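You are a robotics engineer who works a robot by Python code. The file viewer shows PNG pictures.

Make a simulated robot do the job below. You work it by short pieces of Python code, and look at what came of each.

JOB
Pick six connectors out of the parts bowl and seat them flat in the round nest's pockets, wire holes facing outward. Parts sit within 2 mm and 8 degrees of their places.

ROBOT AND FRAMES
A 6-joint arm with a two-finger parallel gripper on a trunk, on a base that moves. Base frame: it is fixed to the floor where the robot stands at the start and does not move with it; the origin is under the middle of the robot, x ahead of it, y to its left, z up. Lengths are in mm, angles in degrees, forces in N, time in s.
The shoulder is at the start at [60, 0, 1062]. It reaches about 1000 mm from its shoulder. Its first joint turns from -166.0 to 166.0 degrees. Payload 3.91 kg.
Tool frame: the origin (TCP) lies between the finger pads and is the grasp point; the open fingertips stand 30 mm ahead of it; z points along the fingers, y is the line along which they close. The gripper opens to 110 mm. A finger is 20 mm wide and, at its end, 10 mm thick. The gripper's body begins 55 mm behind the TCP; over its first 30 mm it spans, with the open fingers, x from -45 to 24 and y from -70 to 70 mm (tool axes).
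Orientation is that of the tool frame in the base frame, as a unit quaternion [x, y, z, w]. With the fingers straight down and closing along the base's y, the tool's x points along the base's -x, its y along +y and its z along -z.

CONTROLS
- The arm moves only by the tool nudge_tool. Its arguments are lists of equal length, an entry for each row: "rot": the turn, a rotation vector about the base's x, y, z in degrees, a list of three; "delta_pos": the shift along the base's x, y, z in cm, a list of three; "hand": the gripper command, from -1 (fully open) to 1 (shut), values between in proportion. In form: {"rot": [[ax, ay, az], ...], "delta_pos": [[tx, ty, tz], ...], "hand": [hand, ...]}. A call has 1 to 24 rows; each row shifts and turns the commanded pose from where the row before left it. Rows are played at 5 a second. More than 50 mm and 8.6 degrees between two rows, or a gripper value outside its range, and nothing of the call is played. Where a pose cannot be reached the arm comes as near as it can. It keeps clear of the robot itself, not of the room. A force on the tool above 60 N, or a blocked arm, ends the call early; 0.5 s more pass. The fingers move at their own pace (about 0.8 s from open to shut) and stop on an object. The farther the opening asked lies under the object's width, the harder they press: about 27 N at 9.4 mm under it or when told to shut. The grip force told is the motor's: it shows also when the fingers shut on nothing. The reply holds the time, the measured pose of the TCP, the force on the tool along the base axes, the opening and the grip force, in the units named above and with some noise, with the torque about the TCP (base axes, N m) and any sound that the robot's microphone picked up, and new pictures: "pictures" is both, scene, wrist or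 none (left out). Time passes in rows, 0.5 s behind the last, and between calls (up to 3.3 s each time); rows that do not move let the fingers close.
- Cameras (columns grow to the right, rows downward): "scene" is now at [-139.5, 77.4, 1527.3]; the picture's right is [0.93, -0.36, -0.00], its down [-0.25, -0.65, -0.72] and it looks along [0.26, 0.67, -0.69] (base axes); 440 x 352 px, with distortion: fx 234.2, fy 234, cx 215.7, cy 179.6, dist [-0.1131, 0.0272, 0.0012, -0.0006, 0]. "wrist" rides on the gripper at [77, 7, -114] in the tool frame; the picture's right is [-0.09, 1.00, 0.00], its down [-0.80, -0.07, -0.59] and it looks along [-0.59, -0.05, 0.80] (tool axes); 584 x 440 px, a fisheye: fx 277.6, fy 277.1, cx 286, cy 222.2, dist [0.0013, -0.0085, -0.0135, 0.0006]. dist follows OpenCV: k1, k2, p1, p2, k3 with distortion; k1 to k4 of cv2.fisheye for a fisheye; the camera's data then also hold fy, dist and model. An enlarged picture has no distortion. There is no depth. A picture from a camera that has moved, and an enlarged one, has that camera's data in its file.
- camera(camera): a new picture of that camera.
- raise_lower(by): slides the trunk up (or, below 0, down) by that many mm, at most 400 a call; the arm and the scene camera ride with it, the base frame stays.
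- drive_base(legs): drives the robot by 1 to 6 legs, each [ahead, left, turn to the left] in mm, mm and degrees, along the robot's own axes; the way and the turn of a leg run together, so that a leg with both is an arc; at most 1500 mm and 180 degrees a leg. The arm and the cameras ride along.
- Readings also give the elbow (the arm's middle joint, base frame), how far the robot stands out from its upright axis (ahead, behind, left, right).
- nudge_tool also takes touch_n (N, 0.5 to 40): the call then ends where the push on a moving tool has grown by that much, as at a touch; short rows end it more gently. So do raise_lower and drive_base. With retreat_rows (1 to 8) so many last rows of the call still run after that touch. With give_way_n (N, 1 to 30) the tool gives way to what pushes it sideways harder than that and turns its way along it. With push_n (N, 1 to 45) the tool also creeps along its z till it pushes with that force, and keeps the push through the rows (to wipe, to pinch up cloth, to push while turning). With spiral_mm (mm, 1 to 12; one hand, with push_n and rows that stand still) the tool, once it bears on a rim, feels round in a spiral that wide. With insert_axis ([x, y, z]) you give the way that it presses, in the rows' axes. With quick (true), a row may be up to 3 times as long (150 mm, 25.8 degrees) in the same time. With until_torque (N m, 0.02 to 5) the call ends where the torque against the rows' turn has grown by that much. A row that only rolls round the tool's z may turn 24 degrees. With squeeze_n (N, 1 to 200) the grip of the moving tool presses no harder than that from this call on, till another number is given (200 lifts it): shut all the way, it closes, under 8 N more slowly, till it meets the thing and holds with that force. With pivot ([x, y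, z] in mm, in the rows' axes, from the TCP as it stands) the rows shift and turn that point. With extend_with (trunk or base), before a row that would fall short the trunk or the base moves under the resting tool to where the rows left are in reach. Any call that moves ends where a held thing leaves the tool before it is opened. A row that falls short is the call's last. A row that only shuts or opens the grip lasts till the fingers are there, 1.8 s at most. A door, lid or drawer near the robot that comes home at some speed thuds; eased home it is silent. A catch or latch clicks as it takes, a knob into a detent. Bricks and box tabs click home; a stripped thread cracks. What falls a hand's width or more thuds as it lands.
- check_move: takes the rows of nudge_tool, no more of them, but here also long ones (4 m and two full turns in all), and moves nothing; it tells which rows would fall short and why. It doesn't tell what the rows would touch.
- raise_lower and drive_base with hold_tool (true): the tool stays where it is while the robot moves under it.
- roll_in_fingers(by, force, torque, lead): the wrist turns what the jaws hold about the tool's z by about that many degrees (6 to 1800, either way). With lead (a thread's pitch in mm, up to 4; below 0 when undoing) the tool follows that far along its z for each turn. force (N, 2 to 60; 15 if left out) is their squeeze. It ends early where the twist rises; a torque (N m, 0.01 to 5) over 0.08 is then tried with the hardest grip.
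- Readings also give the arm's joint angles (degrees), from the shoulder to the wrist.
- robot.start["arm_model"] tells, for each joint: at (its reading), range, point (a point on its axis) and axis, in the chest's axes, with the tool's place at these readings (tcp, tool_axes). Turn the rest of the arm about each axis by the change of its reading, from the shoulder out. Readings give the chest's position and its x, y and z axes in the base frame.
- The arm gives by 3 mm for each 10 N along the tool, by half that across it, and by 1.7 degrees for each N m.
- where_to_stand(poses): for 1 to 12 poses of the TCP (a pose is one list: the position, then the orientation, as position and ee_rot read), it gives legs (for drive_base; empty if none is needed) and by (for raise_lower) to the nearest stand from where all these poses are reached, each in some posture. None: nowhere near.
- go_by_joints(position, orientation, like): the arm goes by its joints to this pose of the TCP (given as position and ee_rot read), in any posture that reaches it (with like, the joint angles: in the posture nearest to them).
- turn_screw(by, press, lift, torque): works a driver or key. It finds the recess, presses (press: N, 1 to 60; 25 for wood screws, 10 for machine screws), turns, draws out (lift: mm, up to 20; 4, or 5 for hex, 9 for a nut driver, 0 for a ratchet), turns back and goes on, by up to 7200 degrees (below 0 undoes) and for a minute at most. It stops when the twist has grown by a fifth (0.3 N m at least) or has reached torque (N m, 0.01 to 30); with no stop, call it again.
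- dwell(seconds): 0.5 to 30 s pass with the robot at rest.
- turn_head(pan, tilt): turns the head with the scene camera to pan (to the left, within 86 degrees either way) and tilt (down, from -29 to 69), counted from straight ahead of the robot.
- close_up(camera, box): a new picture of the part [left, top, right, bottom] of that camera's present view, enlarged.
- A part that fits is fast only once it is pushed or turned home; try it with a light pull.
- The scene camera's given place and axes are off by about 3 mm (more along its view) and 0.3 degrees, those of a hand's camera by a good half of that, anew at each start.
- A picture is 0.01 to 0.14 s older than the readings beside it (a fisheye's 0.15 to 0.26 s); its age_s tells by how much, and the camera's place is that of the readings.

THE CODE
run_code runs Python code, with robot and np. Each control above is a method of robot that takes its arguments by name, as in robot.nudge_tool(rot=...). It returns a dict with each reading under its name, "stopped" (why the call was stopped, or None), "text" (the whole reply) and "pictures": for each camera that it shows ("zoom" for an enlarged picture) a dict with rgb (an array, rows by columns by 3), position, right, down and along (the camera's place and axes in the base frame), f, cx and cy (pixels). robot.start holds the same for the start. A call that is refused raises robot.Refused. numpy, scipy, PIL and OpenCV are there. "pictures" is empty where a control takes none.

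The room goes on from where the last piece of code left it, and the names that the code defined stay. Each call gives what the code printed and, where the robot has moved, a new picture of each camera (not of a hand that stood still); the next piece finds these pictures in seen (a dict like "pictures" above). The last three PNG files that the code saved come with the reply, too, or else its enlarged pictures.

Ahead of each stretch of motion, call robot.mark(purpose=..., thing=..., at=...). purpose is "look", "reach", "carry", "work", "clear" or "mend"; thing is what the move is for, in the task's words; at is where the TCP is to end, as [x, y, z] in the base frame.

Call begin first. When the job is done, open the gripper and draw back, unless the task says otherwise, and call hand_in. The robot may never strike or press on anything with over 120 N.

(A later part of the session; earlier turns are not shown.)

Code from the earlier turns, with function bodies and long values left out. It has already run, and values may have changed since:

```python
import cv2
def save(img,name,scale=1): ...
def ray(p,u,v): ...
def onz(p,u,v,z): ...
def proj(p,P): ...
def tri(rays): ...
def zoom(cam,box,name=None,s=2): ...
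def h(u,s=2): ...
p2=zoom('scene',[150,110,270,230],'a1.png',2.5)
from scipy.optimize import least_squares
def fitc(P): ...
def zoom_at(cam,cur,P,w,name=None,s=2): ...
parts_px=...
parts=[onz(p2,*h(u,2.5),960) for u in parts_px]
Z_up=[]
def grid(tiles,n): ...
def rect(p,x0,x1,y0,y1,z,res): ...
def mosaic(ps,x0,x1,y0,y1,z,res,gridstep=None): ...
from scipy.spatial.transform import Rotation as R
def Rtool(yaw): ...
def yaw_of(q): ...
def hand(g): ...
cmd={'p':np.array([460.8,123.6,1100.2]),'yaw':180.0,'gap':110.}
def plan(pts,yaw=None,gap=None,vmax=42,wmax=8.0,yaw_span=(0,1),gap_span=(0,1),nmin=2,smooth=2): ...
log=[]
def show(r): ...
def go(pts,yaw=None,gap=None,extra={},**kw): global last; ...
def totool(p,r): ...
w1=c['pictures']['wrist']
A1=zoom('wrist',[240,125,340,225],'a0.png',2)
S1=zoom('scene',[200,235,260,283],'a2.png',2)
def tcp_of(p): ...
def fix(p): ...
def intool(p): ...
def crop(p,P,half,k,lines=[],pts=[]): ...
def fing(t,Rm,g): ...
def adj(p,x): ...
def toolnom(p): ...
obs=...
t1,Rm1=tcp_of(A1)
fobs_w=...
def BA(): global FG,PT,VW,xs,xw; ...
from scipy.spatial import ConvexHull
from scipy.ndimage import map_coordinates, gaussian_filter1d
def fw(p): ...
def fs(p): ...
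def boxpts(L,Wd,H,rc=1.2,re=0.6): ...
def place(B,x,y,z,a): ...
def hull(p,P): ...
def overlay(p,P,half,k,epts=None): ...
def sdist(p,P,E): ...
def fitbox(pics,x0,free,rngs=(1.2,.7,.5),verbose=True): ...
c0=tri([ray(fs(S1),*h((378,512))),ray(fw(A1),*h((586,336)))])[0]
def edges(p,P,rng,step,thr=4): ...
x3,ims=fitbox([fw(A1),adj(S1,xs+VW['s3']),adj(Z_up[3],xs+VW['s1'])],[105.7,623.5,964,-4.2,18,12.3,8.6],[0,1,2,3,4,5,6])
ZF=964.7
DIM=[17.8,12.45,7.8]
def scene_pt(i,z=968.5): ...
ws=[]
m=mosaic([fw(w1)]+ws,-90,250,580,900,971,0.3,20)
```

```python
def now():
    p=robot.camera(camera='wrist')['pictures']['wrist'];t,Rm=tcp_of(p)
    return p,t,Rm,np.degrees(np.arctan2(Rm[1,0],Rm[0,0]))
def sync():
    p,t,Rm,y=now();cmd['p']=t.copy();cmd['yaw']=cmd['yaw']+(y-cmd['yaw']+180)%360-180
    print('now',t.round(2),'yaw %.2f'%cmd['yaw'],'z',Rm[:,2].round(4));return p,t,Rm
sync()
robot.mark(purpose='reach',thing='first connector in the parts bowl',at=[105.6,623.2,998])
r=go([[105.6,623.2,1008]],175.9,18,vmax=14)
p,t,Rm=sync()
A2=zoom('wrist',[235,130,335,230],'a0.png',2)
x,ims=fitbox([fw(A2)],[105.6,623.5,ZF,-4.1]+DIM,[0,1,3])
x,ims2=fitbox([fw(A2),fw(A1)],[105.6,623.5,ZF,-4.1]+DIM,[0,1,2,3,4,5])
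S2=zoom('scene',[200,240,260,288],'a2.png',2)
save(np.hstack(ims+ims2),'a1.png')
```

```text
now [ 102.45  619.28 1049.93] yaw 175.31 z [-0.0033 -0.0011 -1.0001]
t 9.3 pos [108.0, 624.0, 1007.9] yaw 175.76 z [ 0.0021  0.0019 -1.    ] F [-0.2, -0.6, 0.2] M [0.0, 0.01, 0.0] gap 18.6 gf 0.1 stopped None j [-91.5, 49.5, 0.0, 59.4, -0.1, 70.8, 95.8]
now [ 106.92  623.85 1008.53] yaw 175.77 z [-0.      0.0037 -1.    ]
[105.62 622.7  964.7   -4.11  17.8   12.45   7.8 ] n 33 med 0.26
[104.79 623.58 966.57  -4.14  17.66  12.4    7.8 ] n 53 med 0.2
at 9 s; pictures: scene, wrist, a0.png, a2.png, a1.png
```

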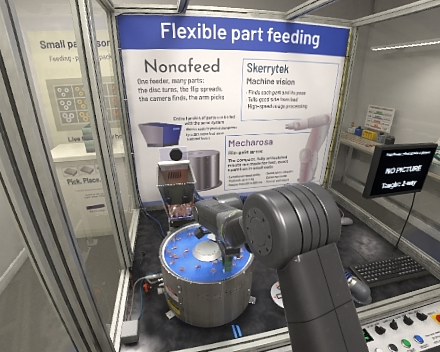

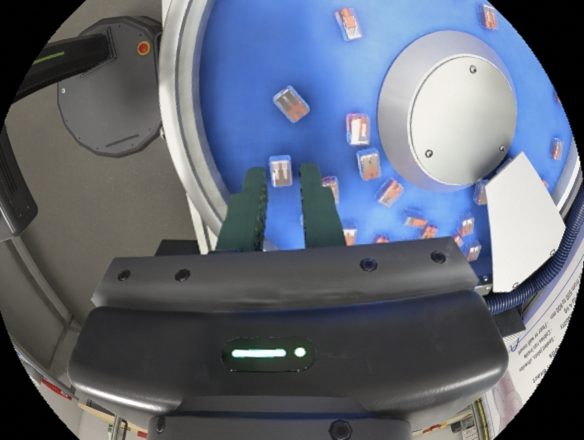

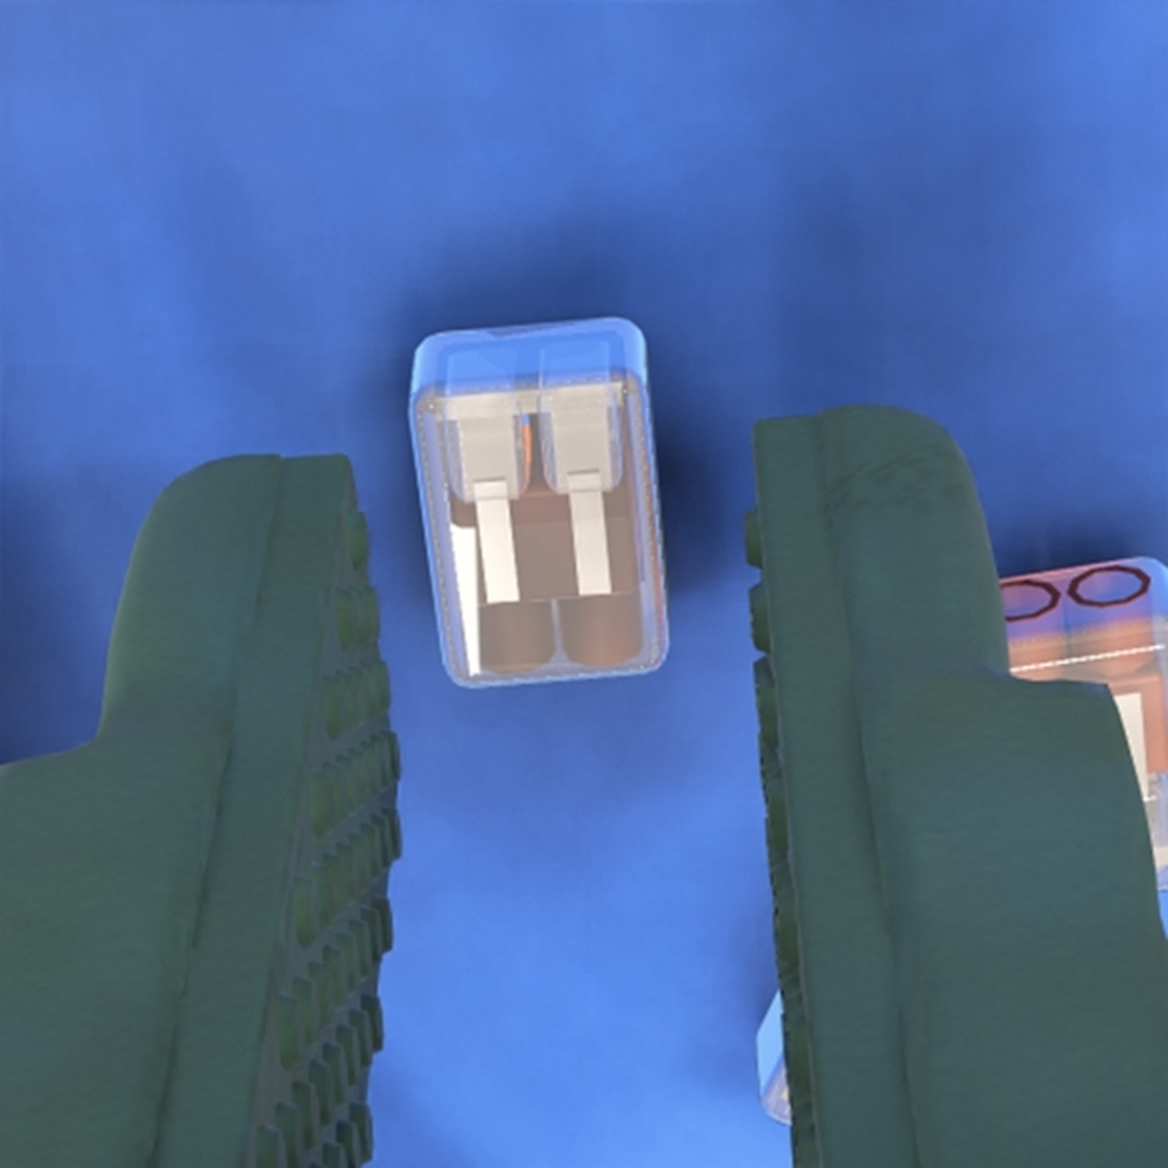

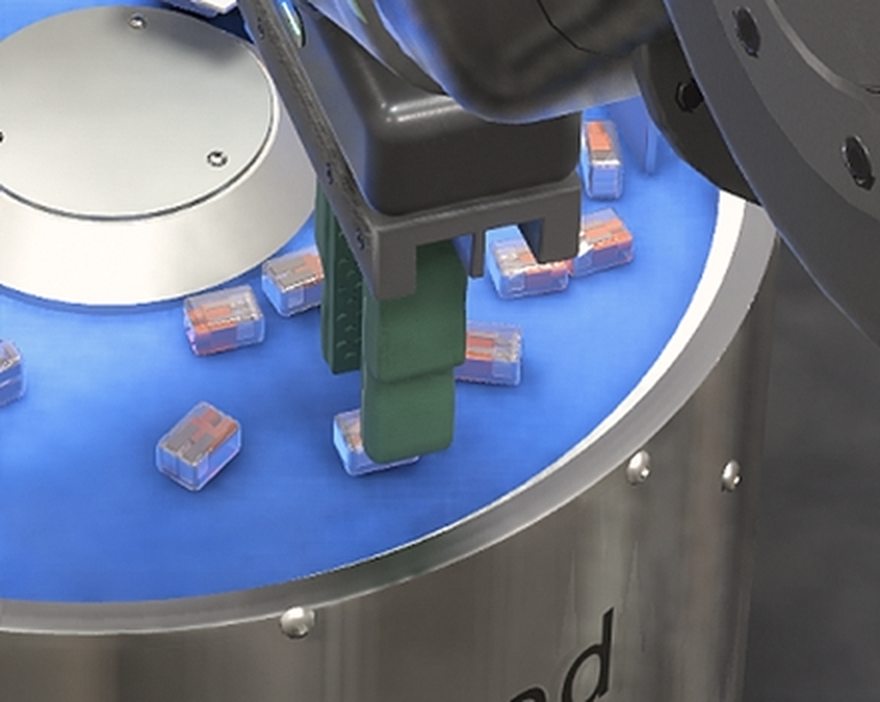

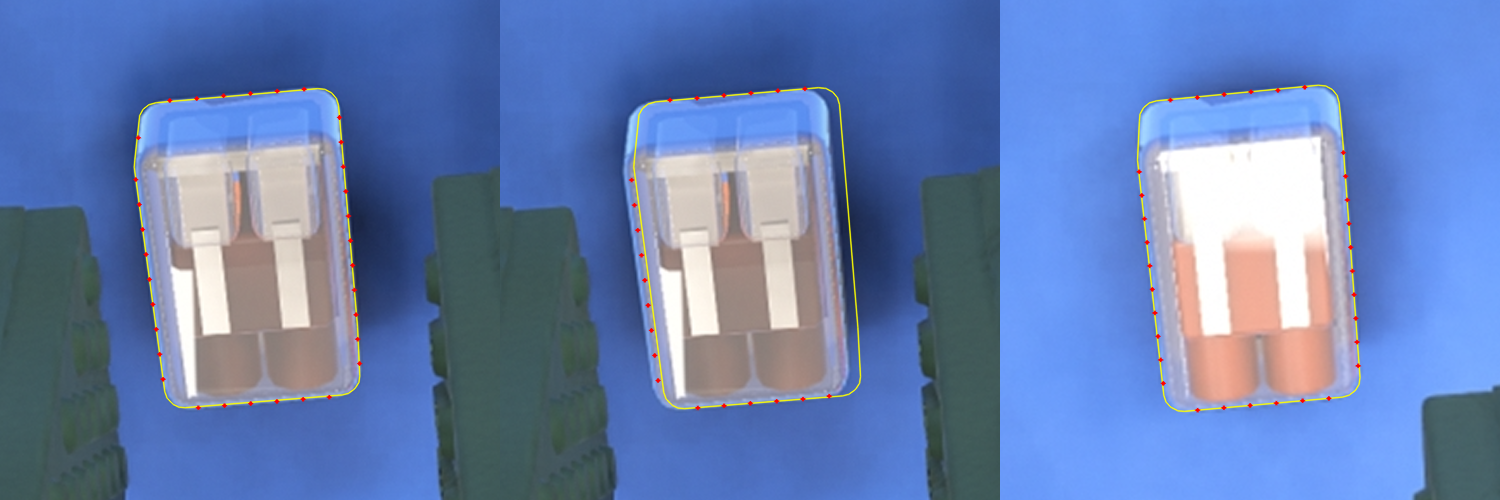

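```python
t2,Rm2=tcp_of(A2)
q=fs(S2)
im=crop(q,t2+Rm2@[0,0,33],50,10,fing(t2,Rm2,18.6))
u=proj(q,t2+Rm2@[0,0,33])[0]-50
H=((hull(q,place(boxpts(*DIM),105.62,622.7,ZF,-4.11))-u)*10*16).round().astype(np.int32)
cv2.polylines(im,[H],True,(255,0,0),1,cv2.LINE_AA,4)
save(im,'a0.png')
for i in range(3): print(now()[1])
```

```text
[ 106.91851408  623.84666538 1008.52935128]
[ 106.91851408  623.84666538 1008.52935128]
[ 106.91851408  623.84666538 1008.52935128]
at 9 s; pictures: a0.png
```

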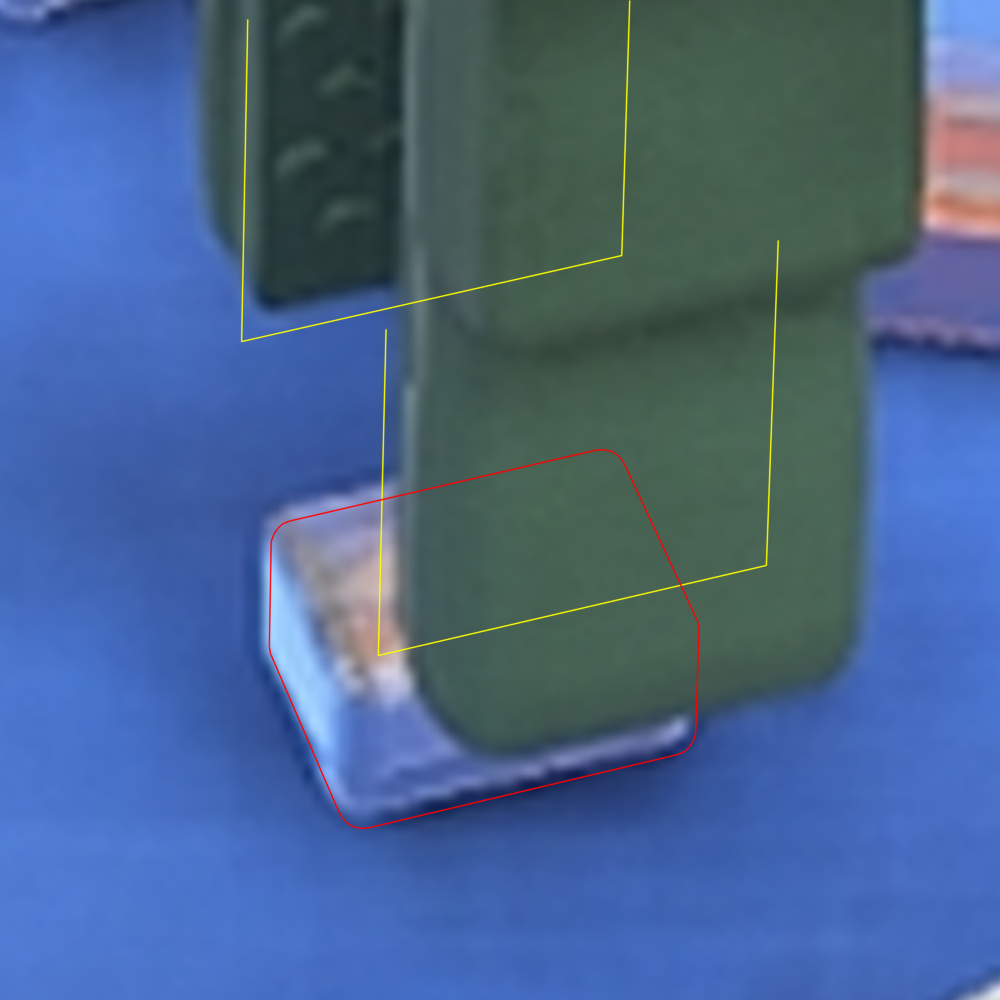

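```python
A2b=zoom('wrist',[235,130,335,230]);S2b=zoom('scene',[200,240,260,288])
print(A2b['position'],A2['position'],S2b['position'],S2['position'],S2['along'],S1['along'])
def shift(a,b,box):
    g=lambda p:p['rgb'][box[1]:box[3],box[0]:box[2]].mean(2).astype(np.float32)
    M=np.eye(2,3,dtype=np.float32);_,M=cv2.findTransformECC(g(a),g(b),M,cv2.MOTION_TRANSLATION);return M[:,2]
print(shift(A2,A2b,[190,140,350,360]),shift(S2,S2b,[150,120,240,240]),shift(S2,S2b,[60,130,140,260]))
xa,i1=fitbox([fw(A2b)],[105.6,623,ZF,-4.1]+DIM,[0,1,2,3])
xb,i2=fitbox([fw(A1)],[105.6,623,ZF,-4.1]+DIM,[0,1,2,3])
for SS in (S1,S2b):
    q=fs(SS);x,i3=fitbox([q],[64.7,636,ZF,30]+DIM,[0,1,3],rngs=(2,1.2,.7,.5));i1+=i3
save(np.hstack(i1),'a0.png')
```

```text
[  30.9  635.5 1122.9] [  30.9  635.5 1122.9] [-137.4   89.7 1557.8] [-137.4   89.7 1557.8] [ 0.3297  0.8513 -0.4082] [ 0.3298  0.8513 -0.4081]
[ 0.00104133 -0.0003208 ] [ 0.0027159  -0.00467868] [-0.00044722 -0.00673636]
[105.33 622.76 965.32  -4.15  17.8   12.45   7.8 ] n 33 med 0.24
[105.44 623.51 964.99  -4.14  17.8   12.45   7.8 ] n 32 med 0.04
[ 65.3  635.81 964.7   30.67  17.8   12.45   7.8 ] n 34 med 0.12
[ 65.32 636.02 964.7   30.63  17.8   12.45   7.8 ] n 34 med 0.24
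at 9 s; pictures: a0.png
```

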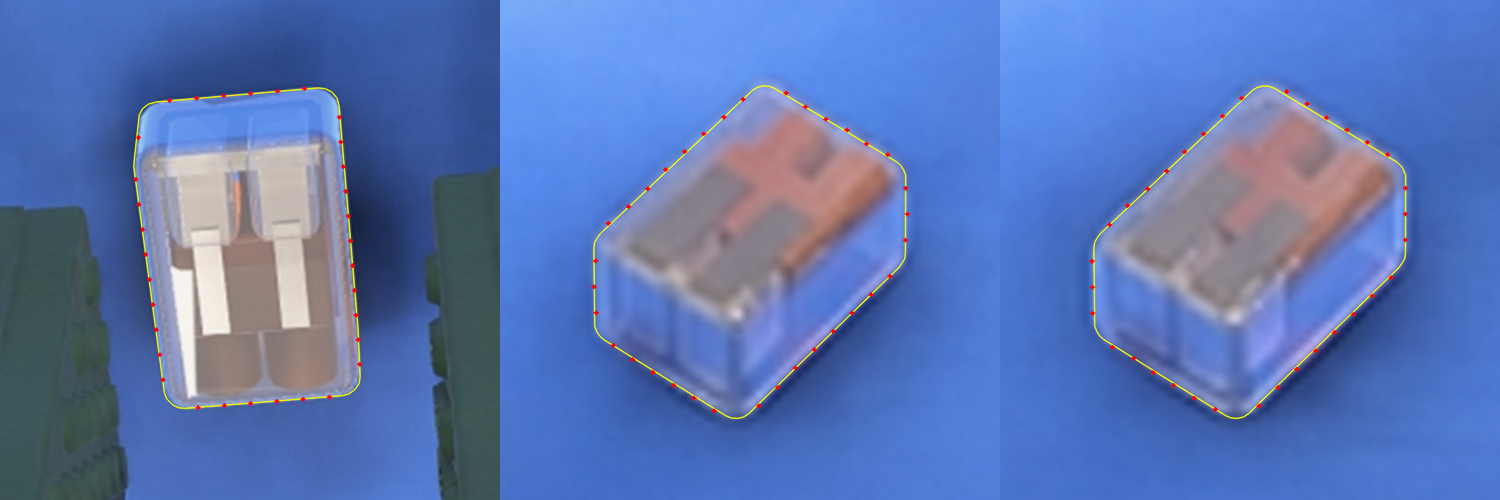

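```python
print({k:v.round(3) for k,v in VW.items()})
ims=[]
for SS,t,Rm,g,pp in [(S1,t1,Rm1,24.8,(105.58,623.5)),(S2,t2,Rm2,18.6,(105.62,622.7))]:
    q=fs(SS);c=t+Rm@[6,0,30]
    im=crop(q,c,30,10,fing(t,Rm,g));ims.append(im)
save(np.hstack(ims),'a0.png')
print(log[-1]['text'])
```

```text
{'s0': array([ 0.003, -0.008, -0.001,  0.004,  0.004, -0.002]), 's1': array([-0.009, -0.005,  0.002,  0.003, -0.005,  0.003]), 's2': array([-0.009,  0.008,  0.005, -0.005, -0.009,  0.003]), 's3': array([ 0.024, -0.009, -0.001,  0.003,  0.007, -0.006]), 'w0': array([-0.008,  0.005, -0.   , -0.001,  0.   ,  0.003]), 'w1': array([-0.002,  0.061,  0.034, -0.009, -0.003,  0.005])}
t: 9.3
position: [108.0, 624.0, 1007.9]
ee_rot: [0.037, 0.999, 0.001, 0.001]
wrist_force: [-0.2, -0.6, 0.2]
moment: [0.0, 0.01, 0.0]
finger_gap: 18.6
grasp_force: 0.1
joint angles: [-91.5, 49.5, 0.0, 59.4, -0.1, 70.8, 95.8]
elbow: [52.6, 293.5, 1378.4]
joints allow a turn about the tool's z of: [70.0, -260.0]
trunk travel left (down, up): [-477.0, 63.0]
robot x, y, heading: [-0.1, -2.8, 0.1]
stands out: [280.0, 280.0, 681.0, 280.0]
chest position: [-1.3, 1.7, 1061.8]
chest axes: [[1.0, 0.0, 0.0005], [0.0, 1.0, -0.0022], [-0.0005, 0.0022, 1.0]]
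head pan, tilt: [68.9, 24.0]
at 9 s; pictures: a0.png
```

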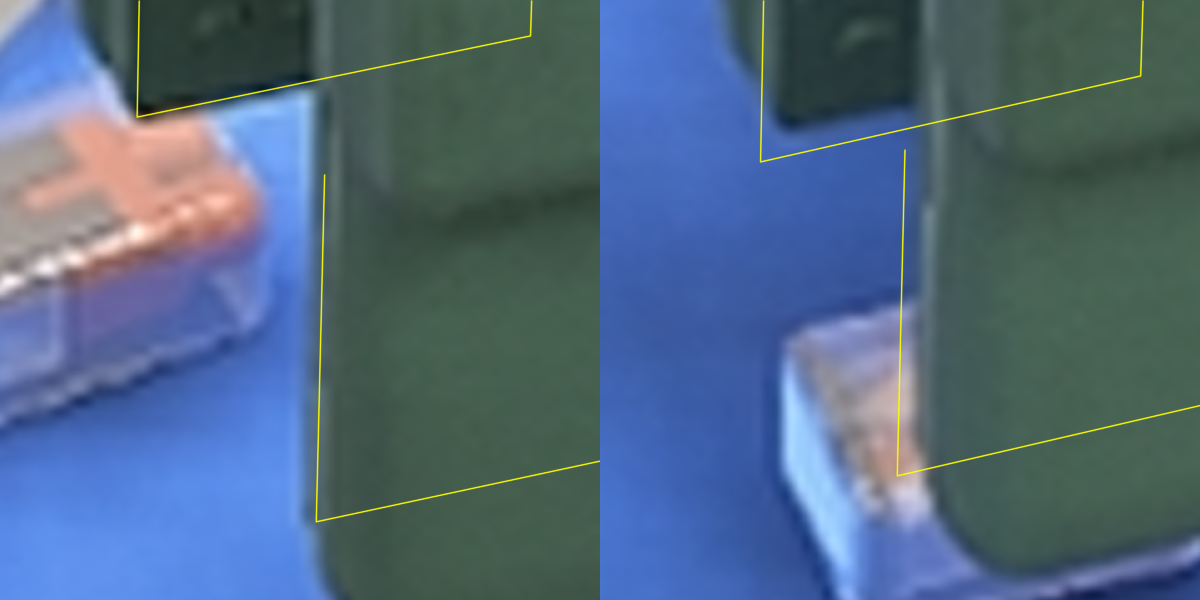

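```python
r=robot.dwell(seconds=0.6);show(r)
p,t3,Rm3=sync()
A3=zoom('wrist',[235,130,335,230]);S3=zoom('scene',[200,240,260,288])
print(shift(A2,A3,[190,140,350,360]),shift(S2,S3,[160,150,235,225]),shift(S2,S3,[60,130,140,260]))
x,ims=fitbox([fw(A3)],[105.6,623.2,ZF,-4.1]+DIM,[0,1,3],rngs=(2,1.2,.7,.5))
q=fs(S3)
im=crop(q,t3+Rm3@[0,0,33],50,10,fing(t3,Rm3,18.6))
u=proj(q,t3+Rm3@[0,0,33])[0]-50
H=((hull(q,place(boxpts(*DIM),*x[:4]))-u)*10*16).round().astype(np.int32)
cv2.polylines(im,[H],True,(255,0,0),1,cv2.LINE_AA,4)
save(im,'a0.png')
```

```text
t 9.9 pos [107.9, 624.1, 1007.7] yaw 175.76 z [ 0.0021  0.0019 -1.    ] F [-0.5, -0.2, -0.7] M [-0.02, -0.02, 0.03] gap 18.6 gf 0.1 stopped None j [-91.5, 49.6, 0.0, 59.4, -0.1, 70.8, 95.8]
now [ 106.82  623.89 1008.23] yaw 175.77 z [-0.      0.0031 -1.    ]
[  3.8054364 -14.770779 ] [-0.01163455  0.20529194] [ 0.00194788 -0.02885054]
[103.75 623.5  964.7   -4.42  17.8   12.45   7.8 ] n 33 med 0.45
at 10 s; pictures: scene, wrist, a0.png
```

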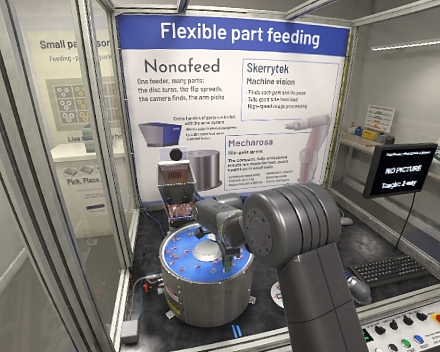

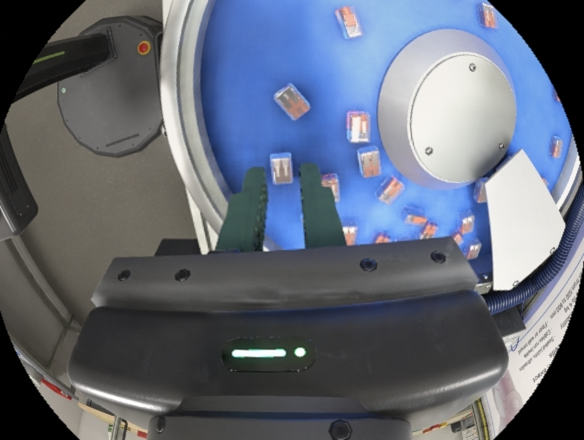

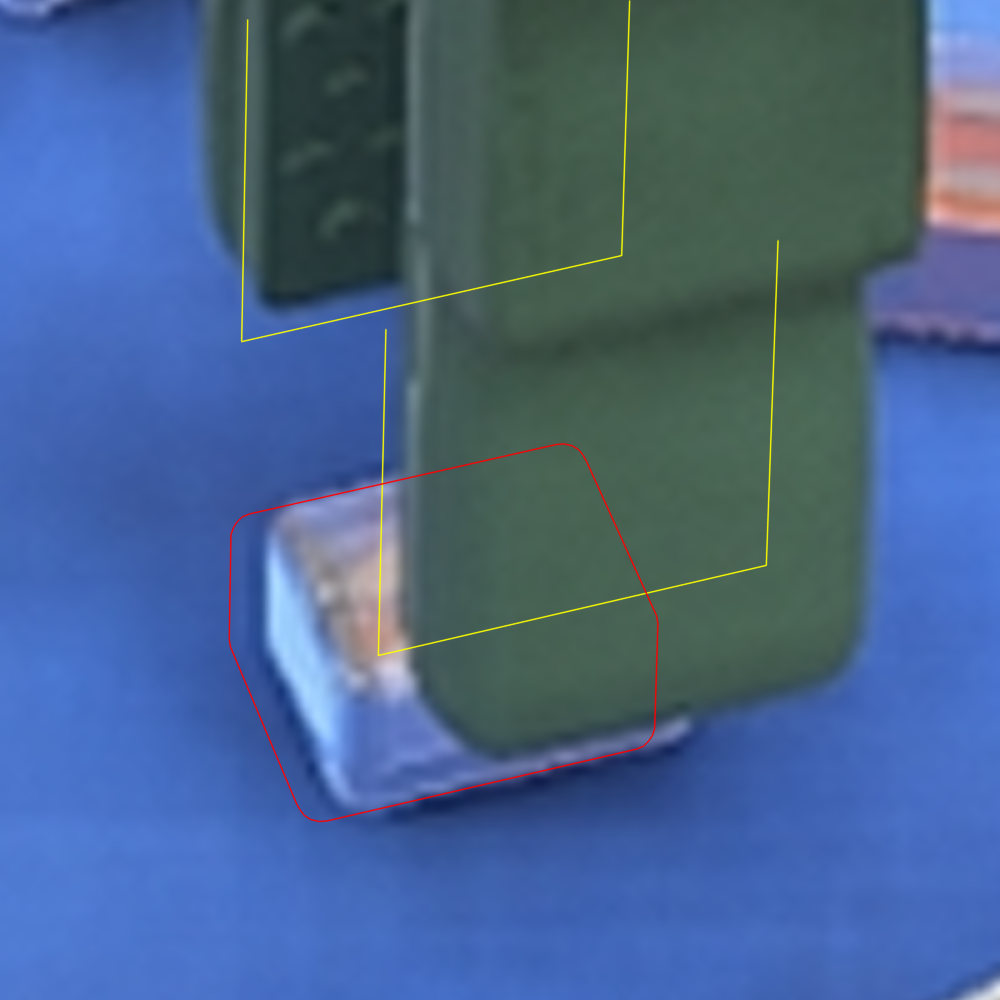

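```python
r3=r
B3=zoom('wrist',[410,50,540,200],'a0.png',2)
S3b=zoom('scene',[180,215,240,263],'a1.png',3)
save(crop(S3,t3+Rm3@[6,0,38],40,12),'a2.png')
uc3=proj(S3,t3+Rm3@[6,0,38])[0]-40
C3=zoom('wrist',[260,60,360,160]);D3=zoom('wrist',[320,100,420,210]);E3=zoom('wrist',[310,0,390,60])
```

```text
at 10 s; pictures: a0.png, a1.png, a2.png
```

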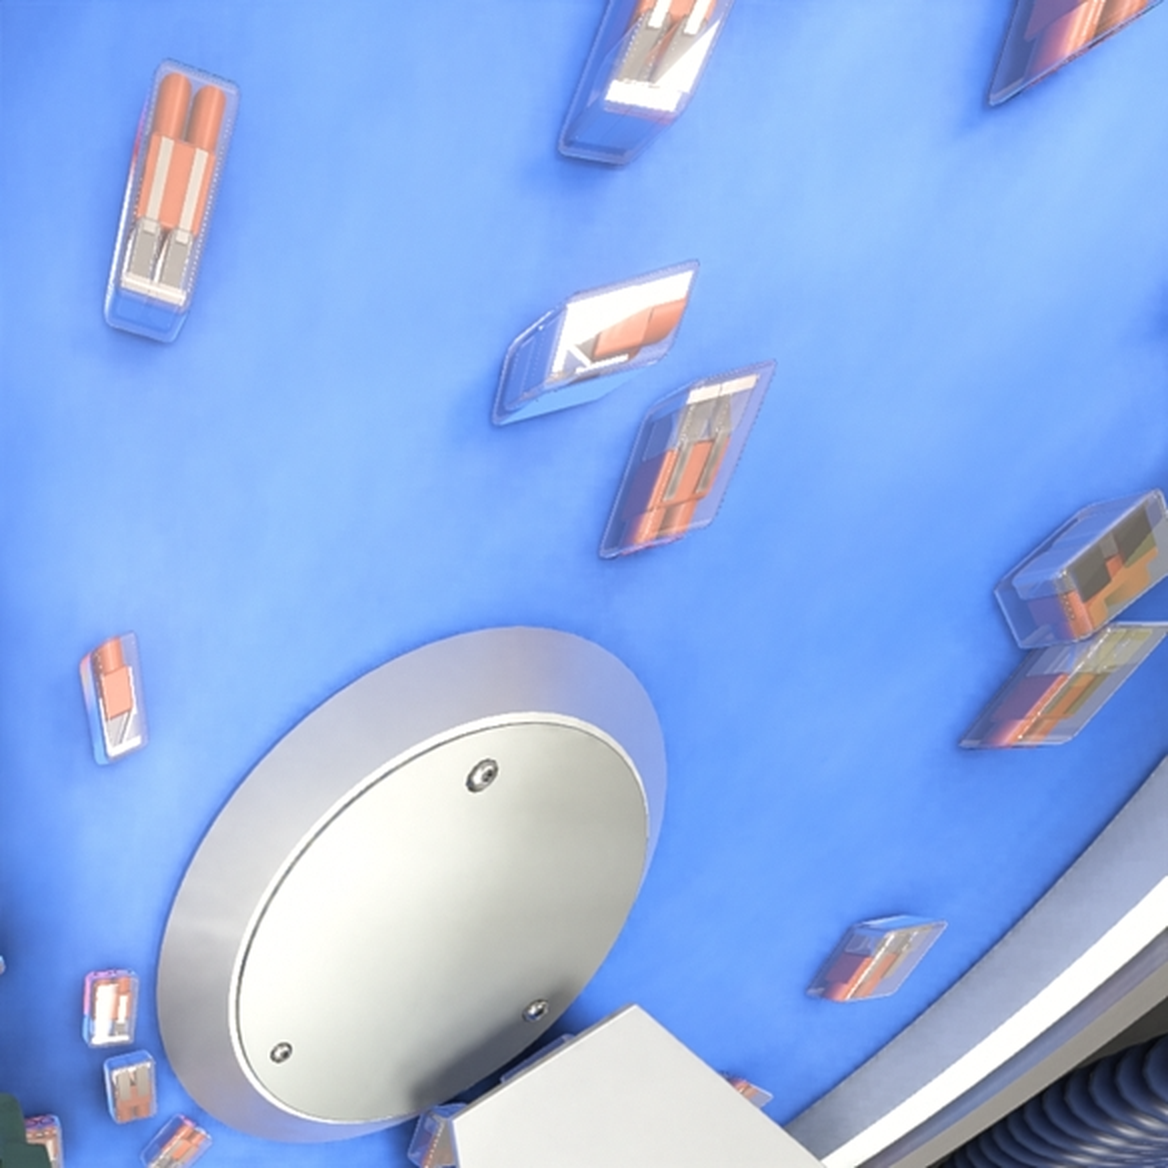

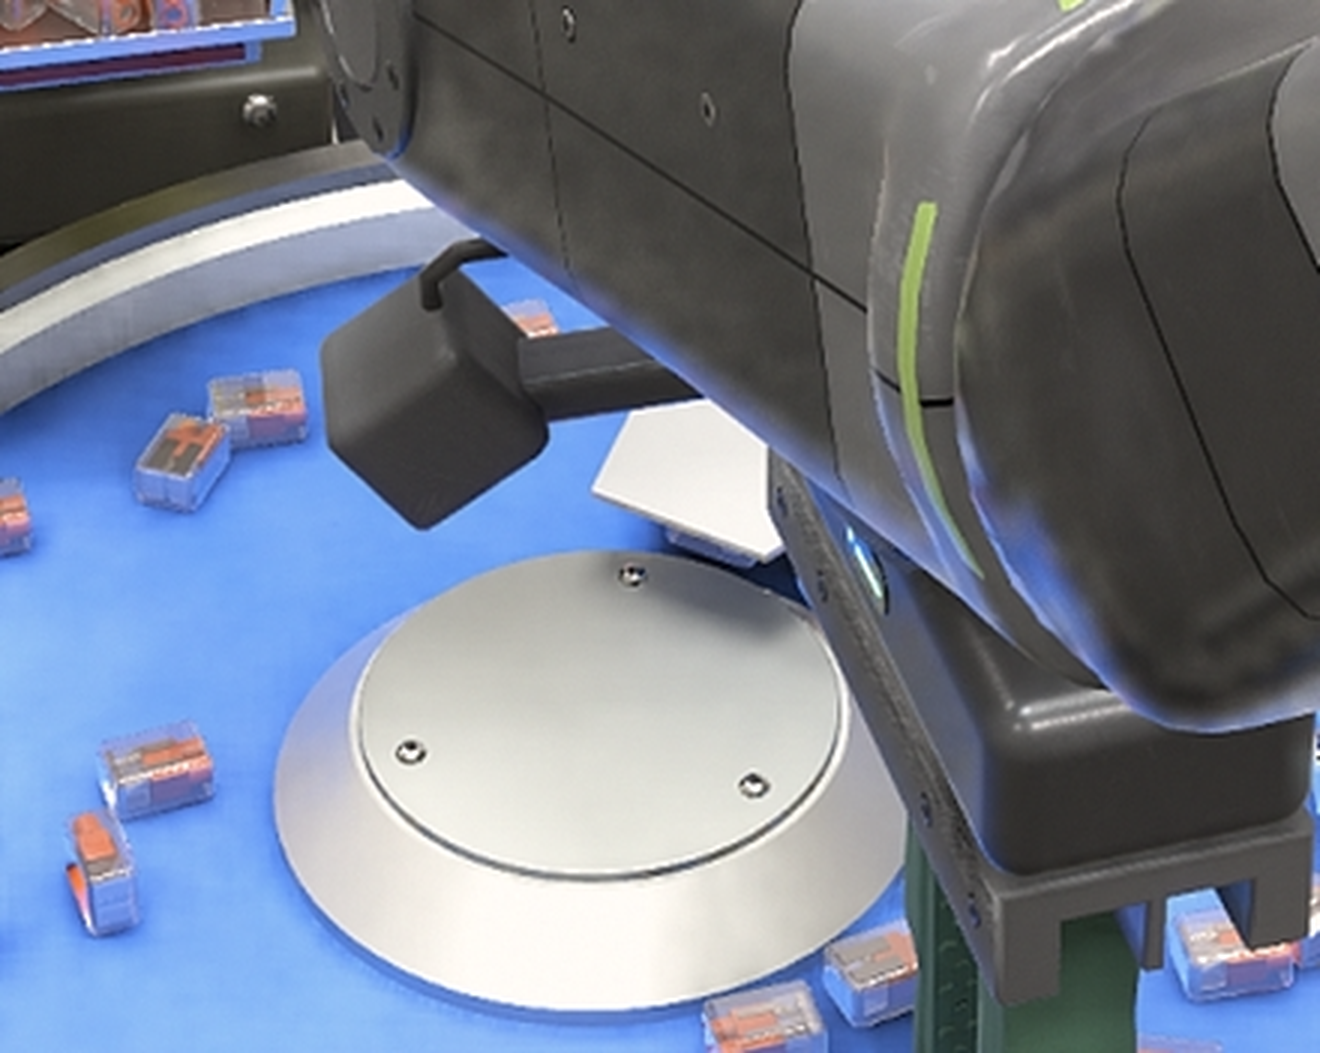

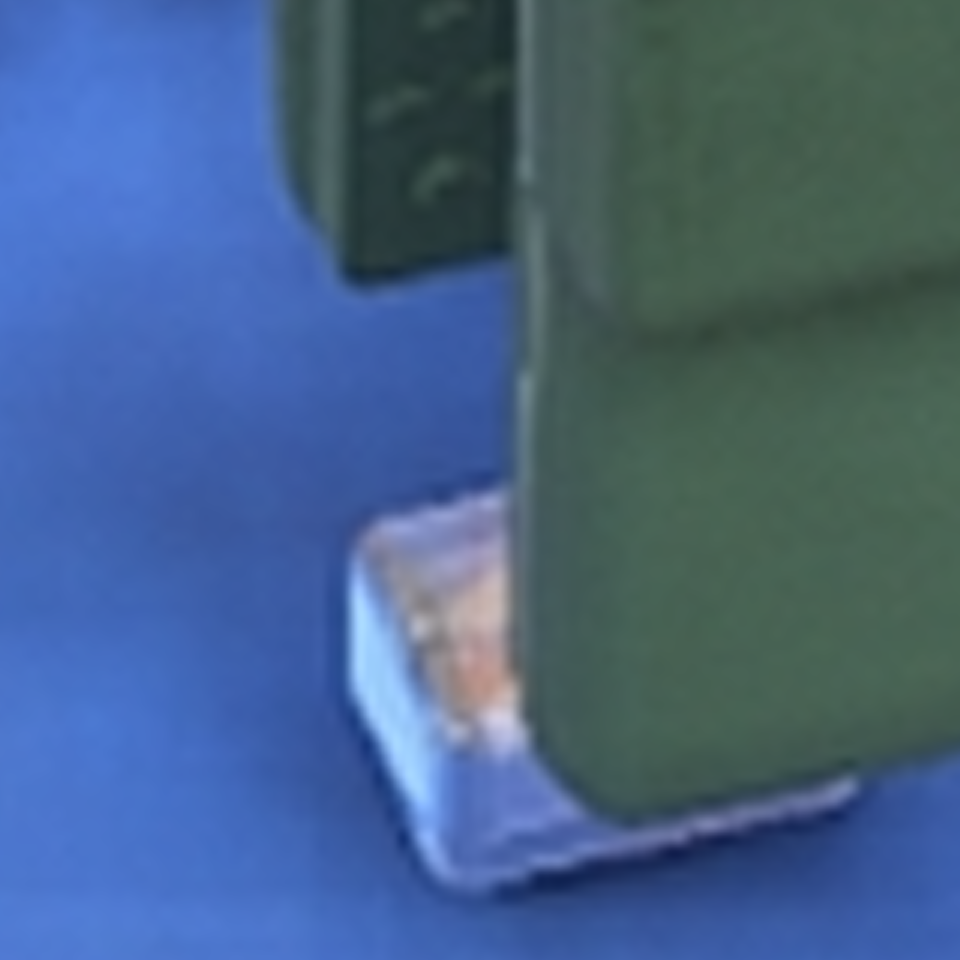

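```python
obs=[o for o in obs if o[1] not in('w1','s3')]
for i,(a,b) in enumerate(zip([(410,751),(754,785),(632,574)],[(482,776),(281,1052),(536,1011)])):
    obs+=[('s','s4',S3b,h(a,3),f'D{i}'),('w','w3',B3,h(b),f'D{i}')]
obs+=[('s','s4',S3b,h((592,488),3),'P0'),('w','w3',B3,h((636,1005)),'P0')]
fobs_s=[('s4',S3,uc3+np.array([346,294])/12,t3,Rm3,1,1,18.6)]
fobs_w+=[(A2,h((347,455)),1,-1,18.6),(A2,h((755,421)),1,1,18.6)]
ims=[]
def addpart(name,kind,view,p,x0):
    q=fw(p) if kind=='w' else fs(p)
    x,im=fitbox([q],list(x0)+DIM,[0,1,3],rngs=(2.5,1.5,1,.7,.5));ims.extend(im)
    obs.append((kind,view,p,proj(q,x[:3]+[0,0,3.9])[0],name))
addpart('C3','w','w3',A3,[103.8,623.5,ZF,-4.4]);addpart('C3','s','s3',S1,[105.6,623.5,ZF,-4.4])
addpart('C2','w','w3',C3,[63.8,636,ZF,30.6]);addpart('C2','s','s3',S1,[65.3,636,ZF,30.6]);addpart('C2','s','s4',S3,[65.3,636,ZF,30.6])
addpart('C5','w','w3',D3,[84,672,ZF,-3]);addpart('C5','s','s3',S1,[85.6,672,ZF,-3]);addpart('C5','s','s4',S3,[85.6,672,ZF,-3])
save(grid(ims,4),'a0.png',.7)
BA()
```

```text
[103.75 623.5  964.7   -4.45  17.8   12.45   7.8 ] n 33 med 0.42
[105.58 623.37 964.7   -4.24  17.8   12.45   7.8 ] n 35 med 0.01
[ 63.89 636.01 964.7   30.87  17.8   12.45   7.8 ] n 34 med 0.3
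[ 65.3  635.82 964.7   30.69  17.8   12.45   7.8 ] n 34 med 0.01
[ 65.34 635.95 964.7   30.36  17.8   12.45   7.8 ] n 34 med 0.25
[ 83.53 671.66 964.7   -2.69  17.8   12.45   7.8 ] n 33 med 0.77
[ 85.21 672.02 964.7   -4.02  17.8   12.45   7.8 ] n 33 med 0.23
[ 85.28 672.1  964.7   -4.78  17.8   12.45   7.8 ] n 33 med 0.02
cost 10.218924832612977 53 max 1.375432831898781
scene [-0.06 -1.16  1.73  0.23 -0.13 -0.1 ] [1.86 1.88 1.79 0.13 0.13 0.1 ]
wrist [ 2.06  0.36  1.26 -0.02 -0.04 -0.03] [0.32 0.45 0.47 0.14 0.11 0.06] [ 9.59  0.93 29.97]
C2 [ 64.09 636.01 967.39] [0.29 0.25 0.77]
C3 [104.28 623.4  967.56] [0.43 0.24 0.87]
C5 [ 83.82 671.97 967.64] [0.37 0.34 0.89]
D0 [ 45.68 740.32 981.92] [0.46 1.41 1.62]
D1 [ 97.16 711.79 981.61] [0.62 0.97 1.28]
D2 [ 96.74 772.01 980.45] [1.32 3.05 2.99]
P0 [  89.83  773.29 1000.34] [2.46 6.12 5.38]
T0 [296.07 589.96 782.27] [0.96 1.56 2.09]
T1 [339.01 642.91 782.1 ] [1.09 1.81 2.22]
T2 [405.57 631.2  783.61] [1.23 1.94 2.34]
T3 [429.6  567.58 783.94] [1.27 1.86 2.39]
T4 [387.13 515.04 783.39] [1.1  1.62 2.23]
T5 [319.84 525.78 783.19] [0.95 1.46 2.05]
at 10 s; pictures: a0.png
```

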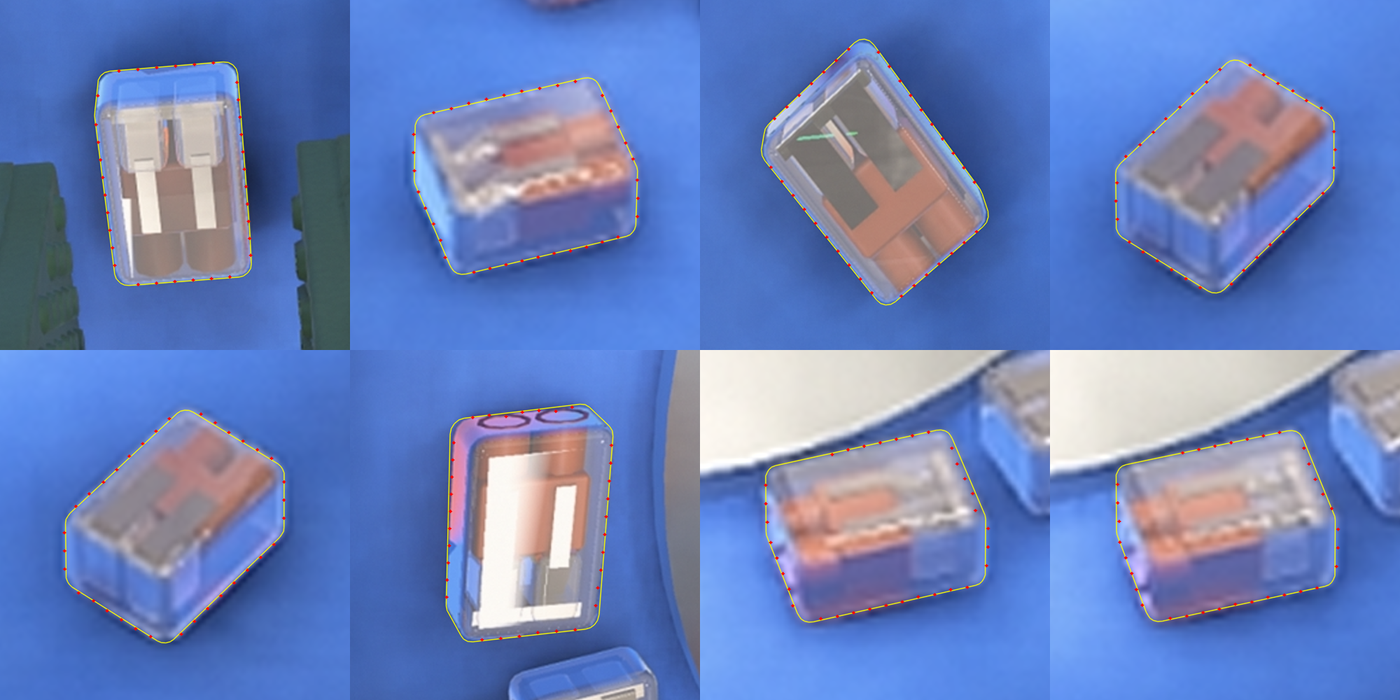

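```python
ZF=963.6
x,ims=fitbox([fw(A3)],[104.3,623.4,ZF,-4.2]+DIM,[0,1,3,4,5]);DIM=[x[4],x[5],7.8]
def grip(g,n=1,**kw):
    global last
    r=robot.nudge_tool(rot=[[0,0,0]]*n,delta_pos=[[0,0,0]]*n,hand=[hand(g)]*n,**kw);cmd['gap']=g;last=r;show(r);return r
robot.mark(purpose='reach',thing='first connector in the parts bowl',at=[104.3,623.3,996.7])
r=go([[104.5,623.3,1003],[104.3,623.3,996.7]],175.8,vmax=5,extra=dict(touch_n=4))
if not r['stopped']:
    r=grip(0,squeeze_n=12)
p,t,Rm=sync()
A4=zoom('wrist',[235,130,335,230],'a0.png',2);S4=zoom('scene',[205,250,250,286],'a1.png',2)
```

```text
[104.26 623.39 963.6   -4.07  17.91  12.43   7.8 ] n 33 med 0.04
t 10.9 pos [106.1, 622.2, 997.1] yaw 175.76 z [ 2.e-03 -1.e-04 -1.e+00] F [-0.2, -0.6, 0.7] M [-0.01, 0.02, 0.0] gap 18.6 gf 0.0 stopped None j [-91.8, 50.2, 0.0, 60.3, -0.1, 69.4, 96.0]
t 12.2 pos [105.9, 622.5, 997.1] yaw 175.76 z [ 0.0019 -0.0041 -1.    ] F [1.0, -0.2, -0.2] M [0.0, 0.01, 0.0] gap 11.9 gf 11.1 stopped None j [-91.8, 50.3, 0.0, 60.1, -0.2, 69.6, 96.1]
now [105.02 623.76 997.77] yaw 175.80 z [ 0.0026 -0.001  -1.    ]
at 12 s; pictures: scene, wrist, a0.png, a1.png
```

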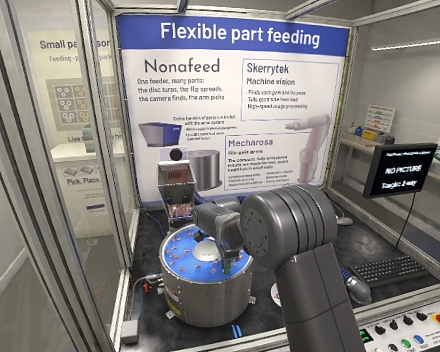

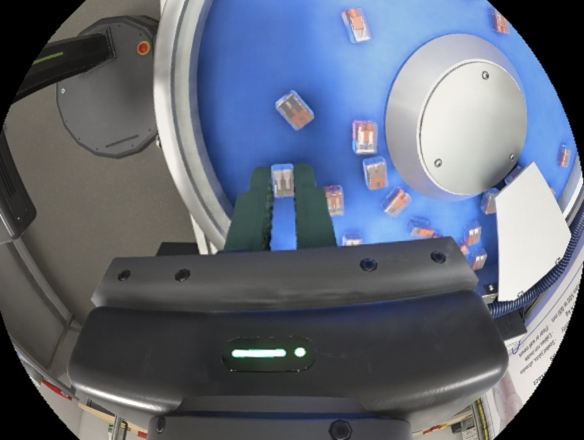

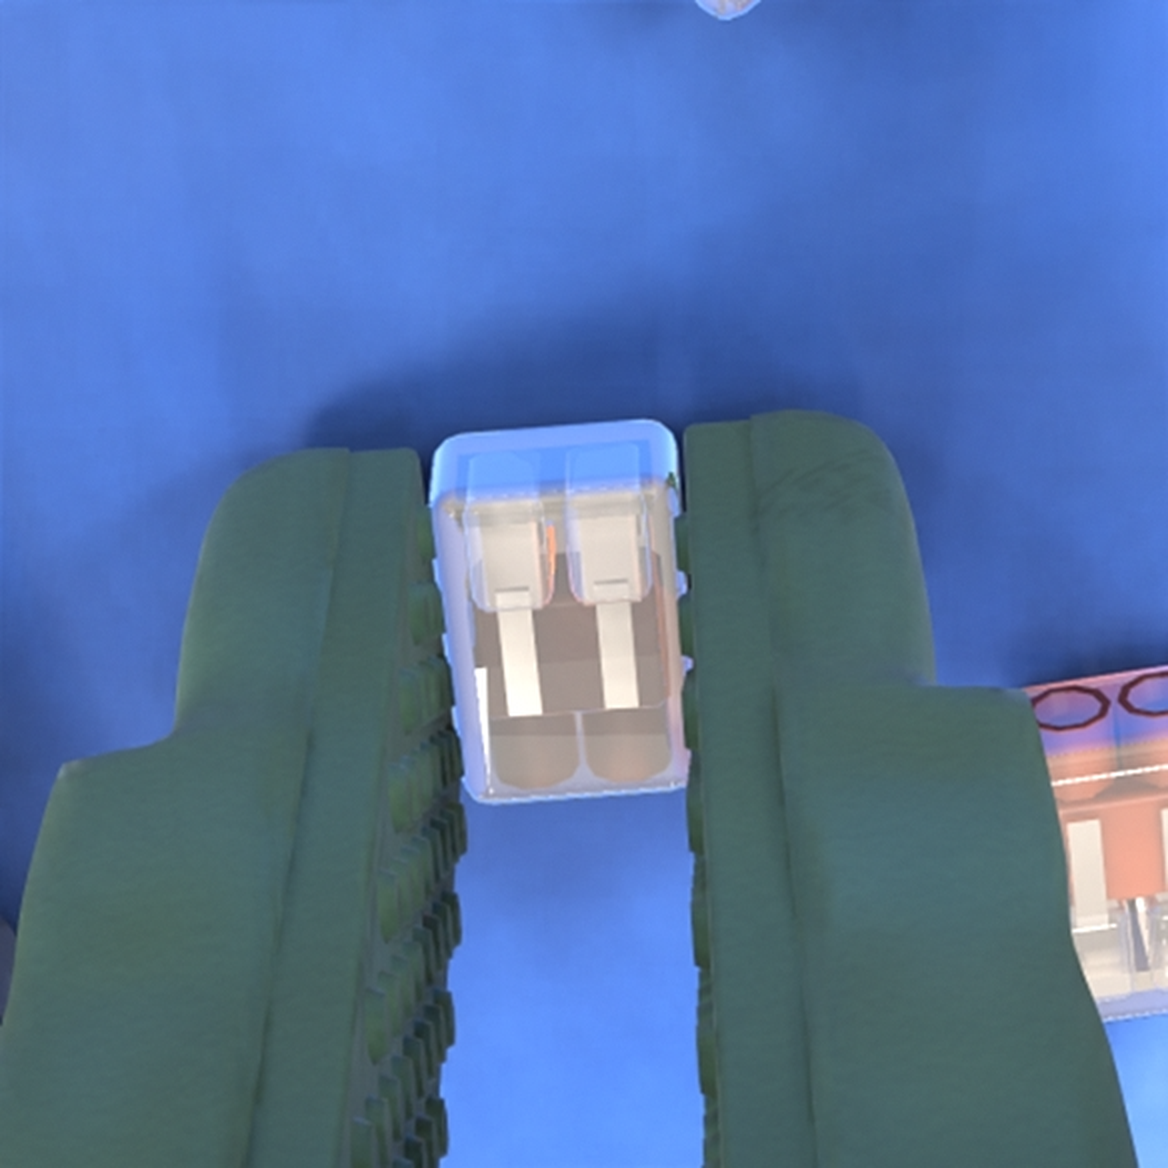

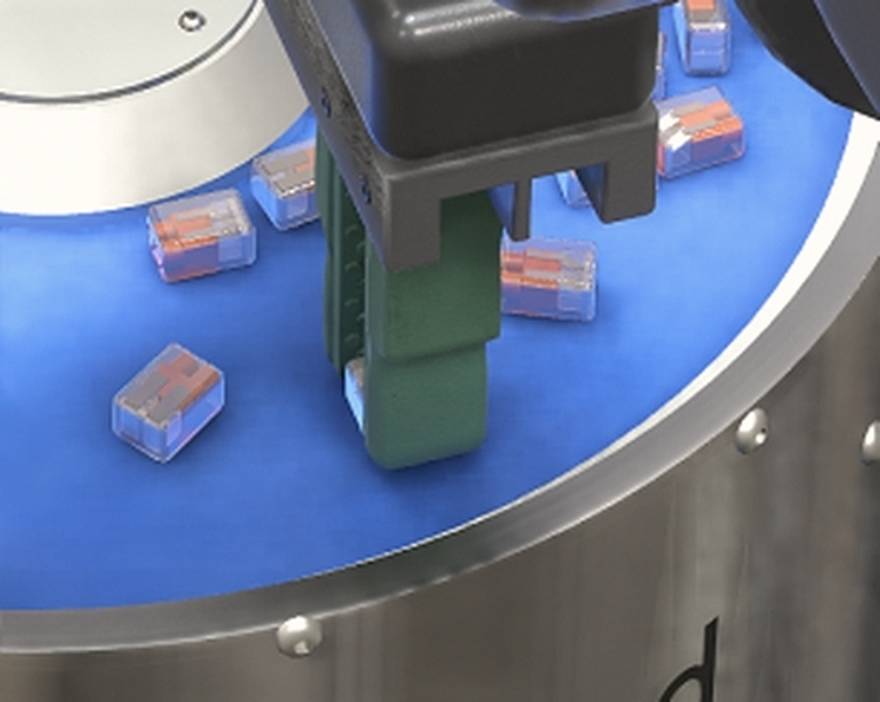

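```python
def held(p,zb):
    # part pose in a frame like the tool's but z up (x same, y flipped)
    q=fw(toolnom(p));F=np.diag([1,-1,-1.])
    for k in ['position','right','down','along']: q[k]=F@q[k]
    x,ims=fitbox([q],[0.3,0,-zb,0]+DIM,[0,3],rngs=(2,1.2,.7,.5));return x,ims
t4,Rm4=tcp_of(A4);zb=t4[2]-ZF
hx,ims=held(A4,zb)
def rest(s=0.5):
    r=robot.dwell(seconds=s);show(r);return sync()
NC=np.mean([PT[f'T{i}'] for i in range(6)],0);print(NC)
def pocket(a): return NC+40*np.array([np.cos(np.radians(a)),np.sin(np.radians(a)),0])
P=pocket(-9.5)
robot.mark(purpose='carry',thing='first connector to its pocket in the round nest',at=[float(P[0]),float(P[1]),818])
r=go([[105,623,1050],[250,598,1050],[P[0]-8,P[1],960],[P[0],P[1],850]],170.5,vmax=36)
p,t5,Rm5=rest()
A5=zoom('wrist',[235,130,335,230],'a0.png',2)
N5=zoom('wrist',[200,20,380,200],'a1.png',2)
S5=zoom('scene',[262,268,322,316],'a2.png',2)
```

```text
[ -0.39   0.   -34.17   0.06  17.91  12.43   7.8 ] n 14 med 0.74
[362.86814686 578.74558125 783.08347687]
t 16.7 pos [403.1, 572.1, 847.3] yaw 170.60 z [ 0.0038 -0.0023 -1.    ] F [-0.4, 0.2, 0.3] M [0.02, 0.01, -0.01] gap 11.9 gf 11.2 stopped None j [-64.7, 66.7, 0.0, 53.5, -0.3, 59.8, 74.3]
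t 17.2 pos [403.1, 572.1, 847.3] yaw 170.60 z [ 0.0038 -0.0023 -1.    ] F [0.5, 0.4, -0.8] M [0.0, 0.0, -0.02] gap 11.9 gf 10.9 stopped None j [-64.7, 66.7, 0.0, 53.5, -0.3, 59.8, 74.3]
now [402.15 571.37 848.55] yaw 170.60 z [ 0.0029 -0.0031 -1.    ]
at 17 s; pictures: scene, wrist, a0.png, a1.png, a2.png
```

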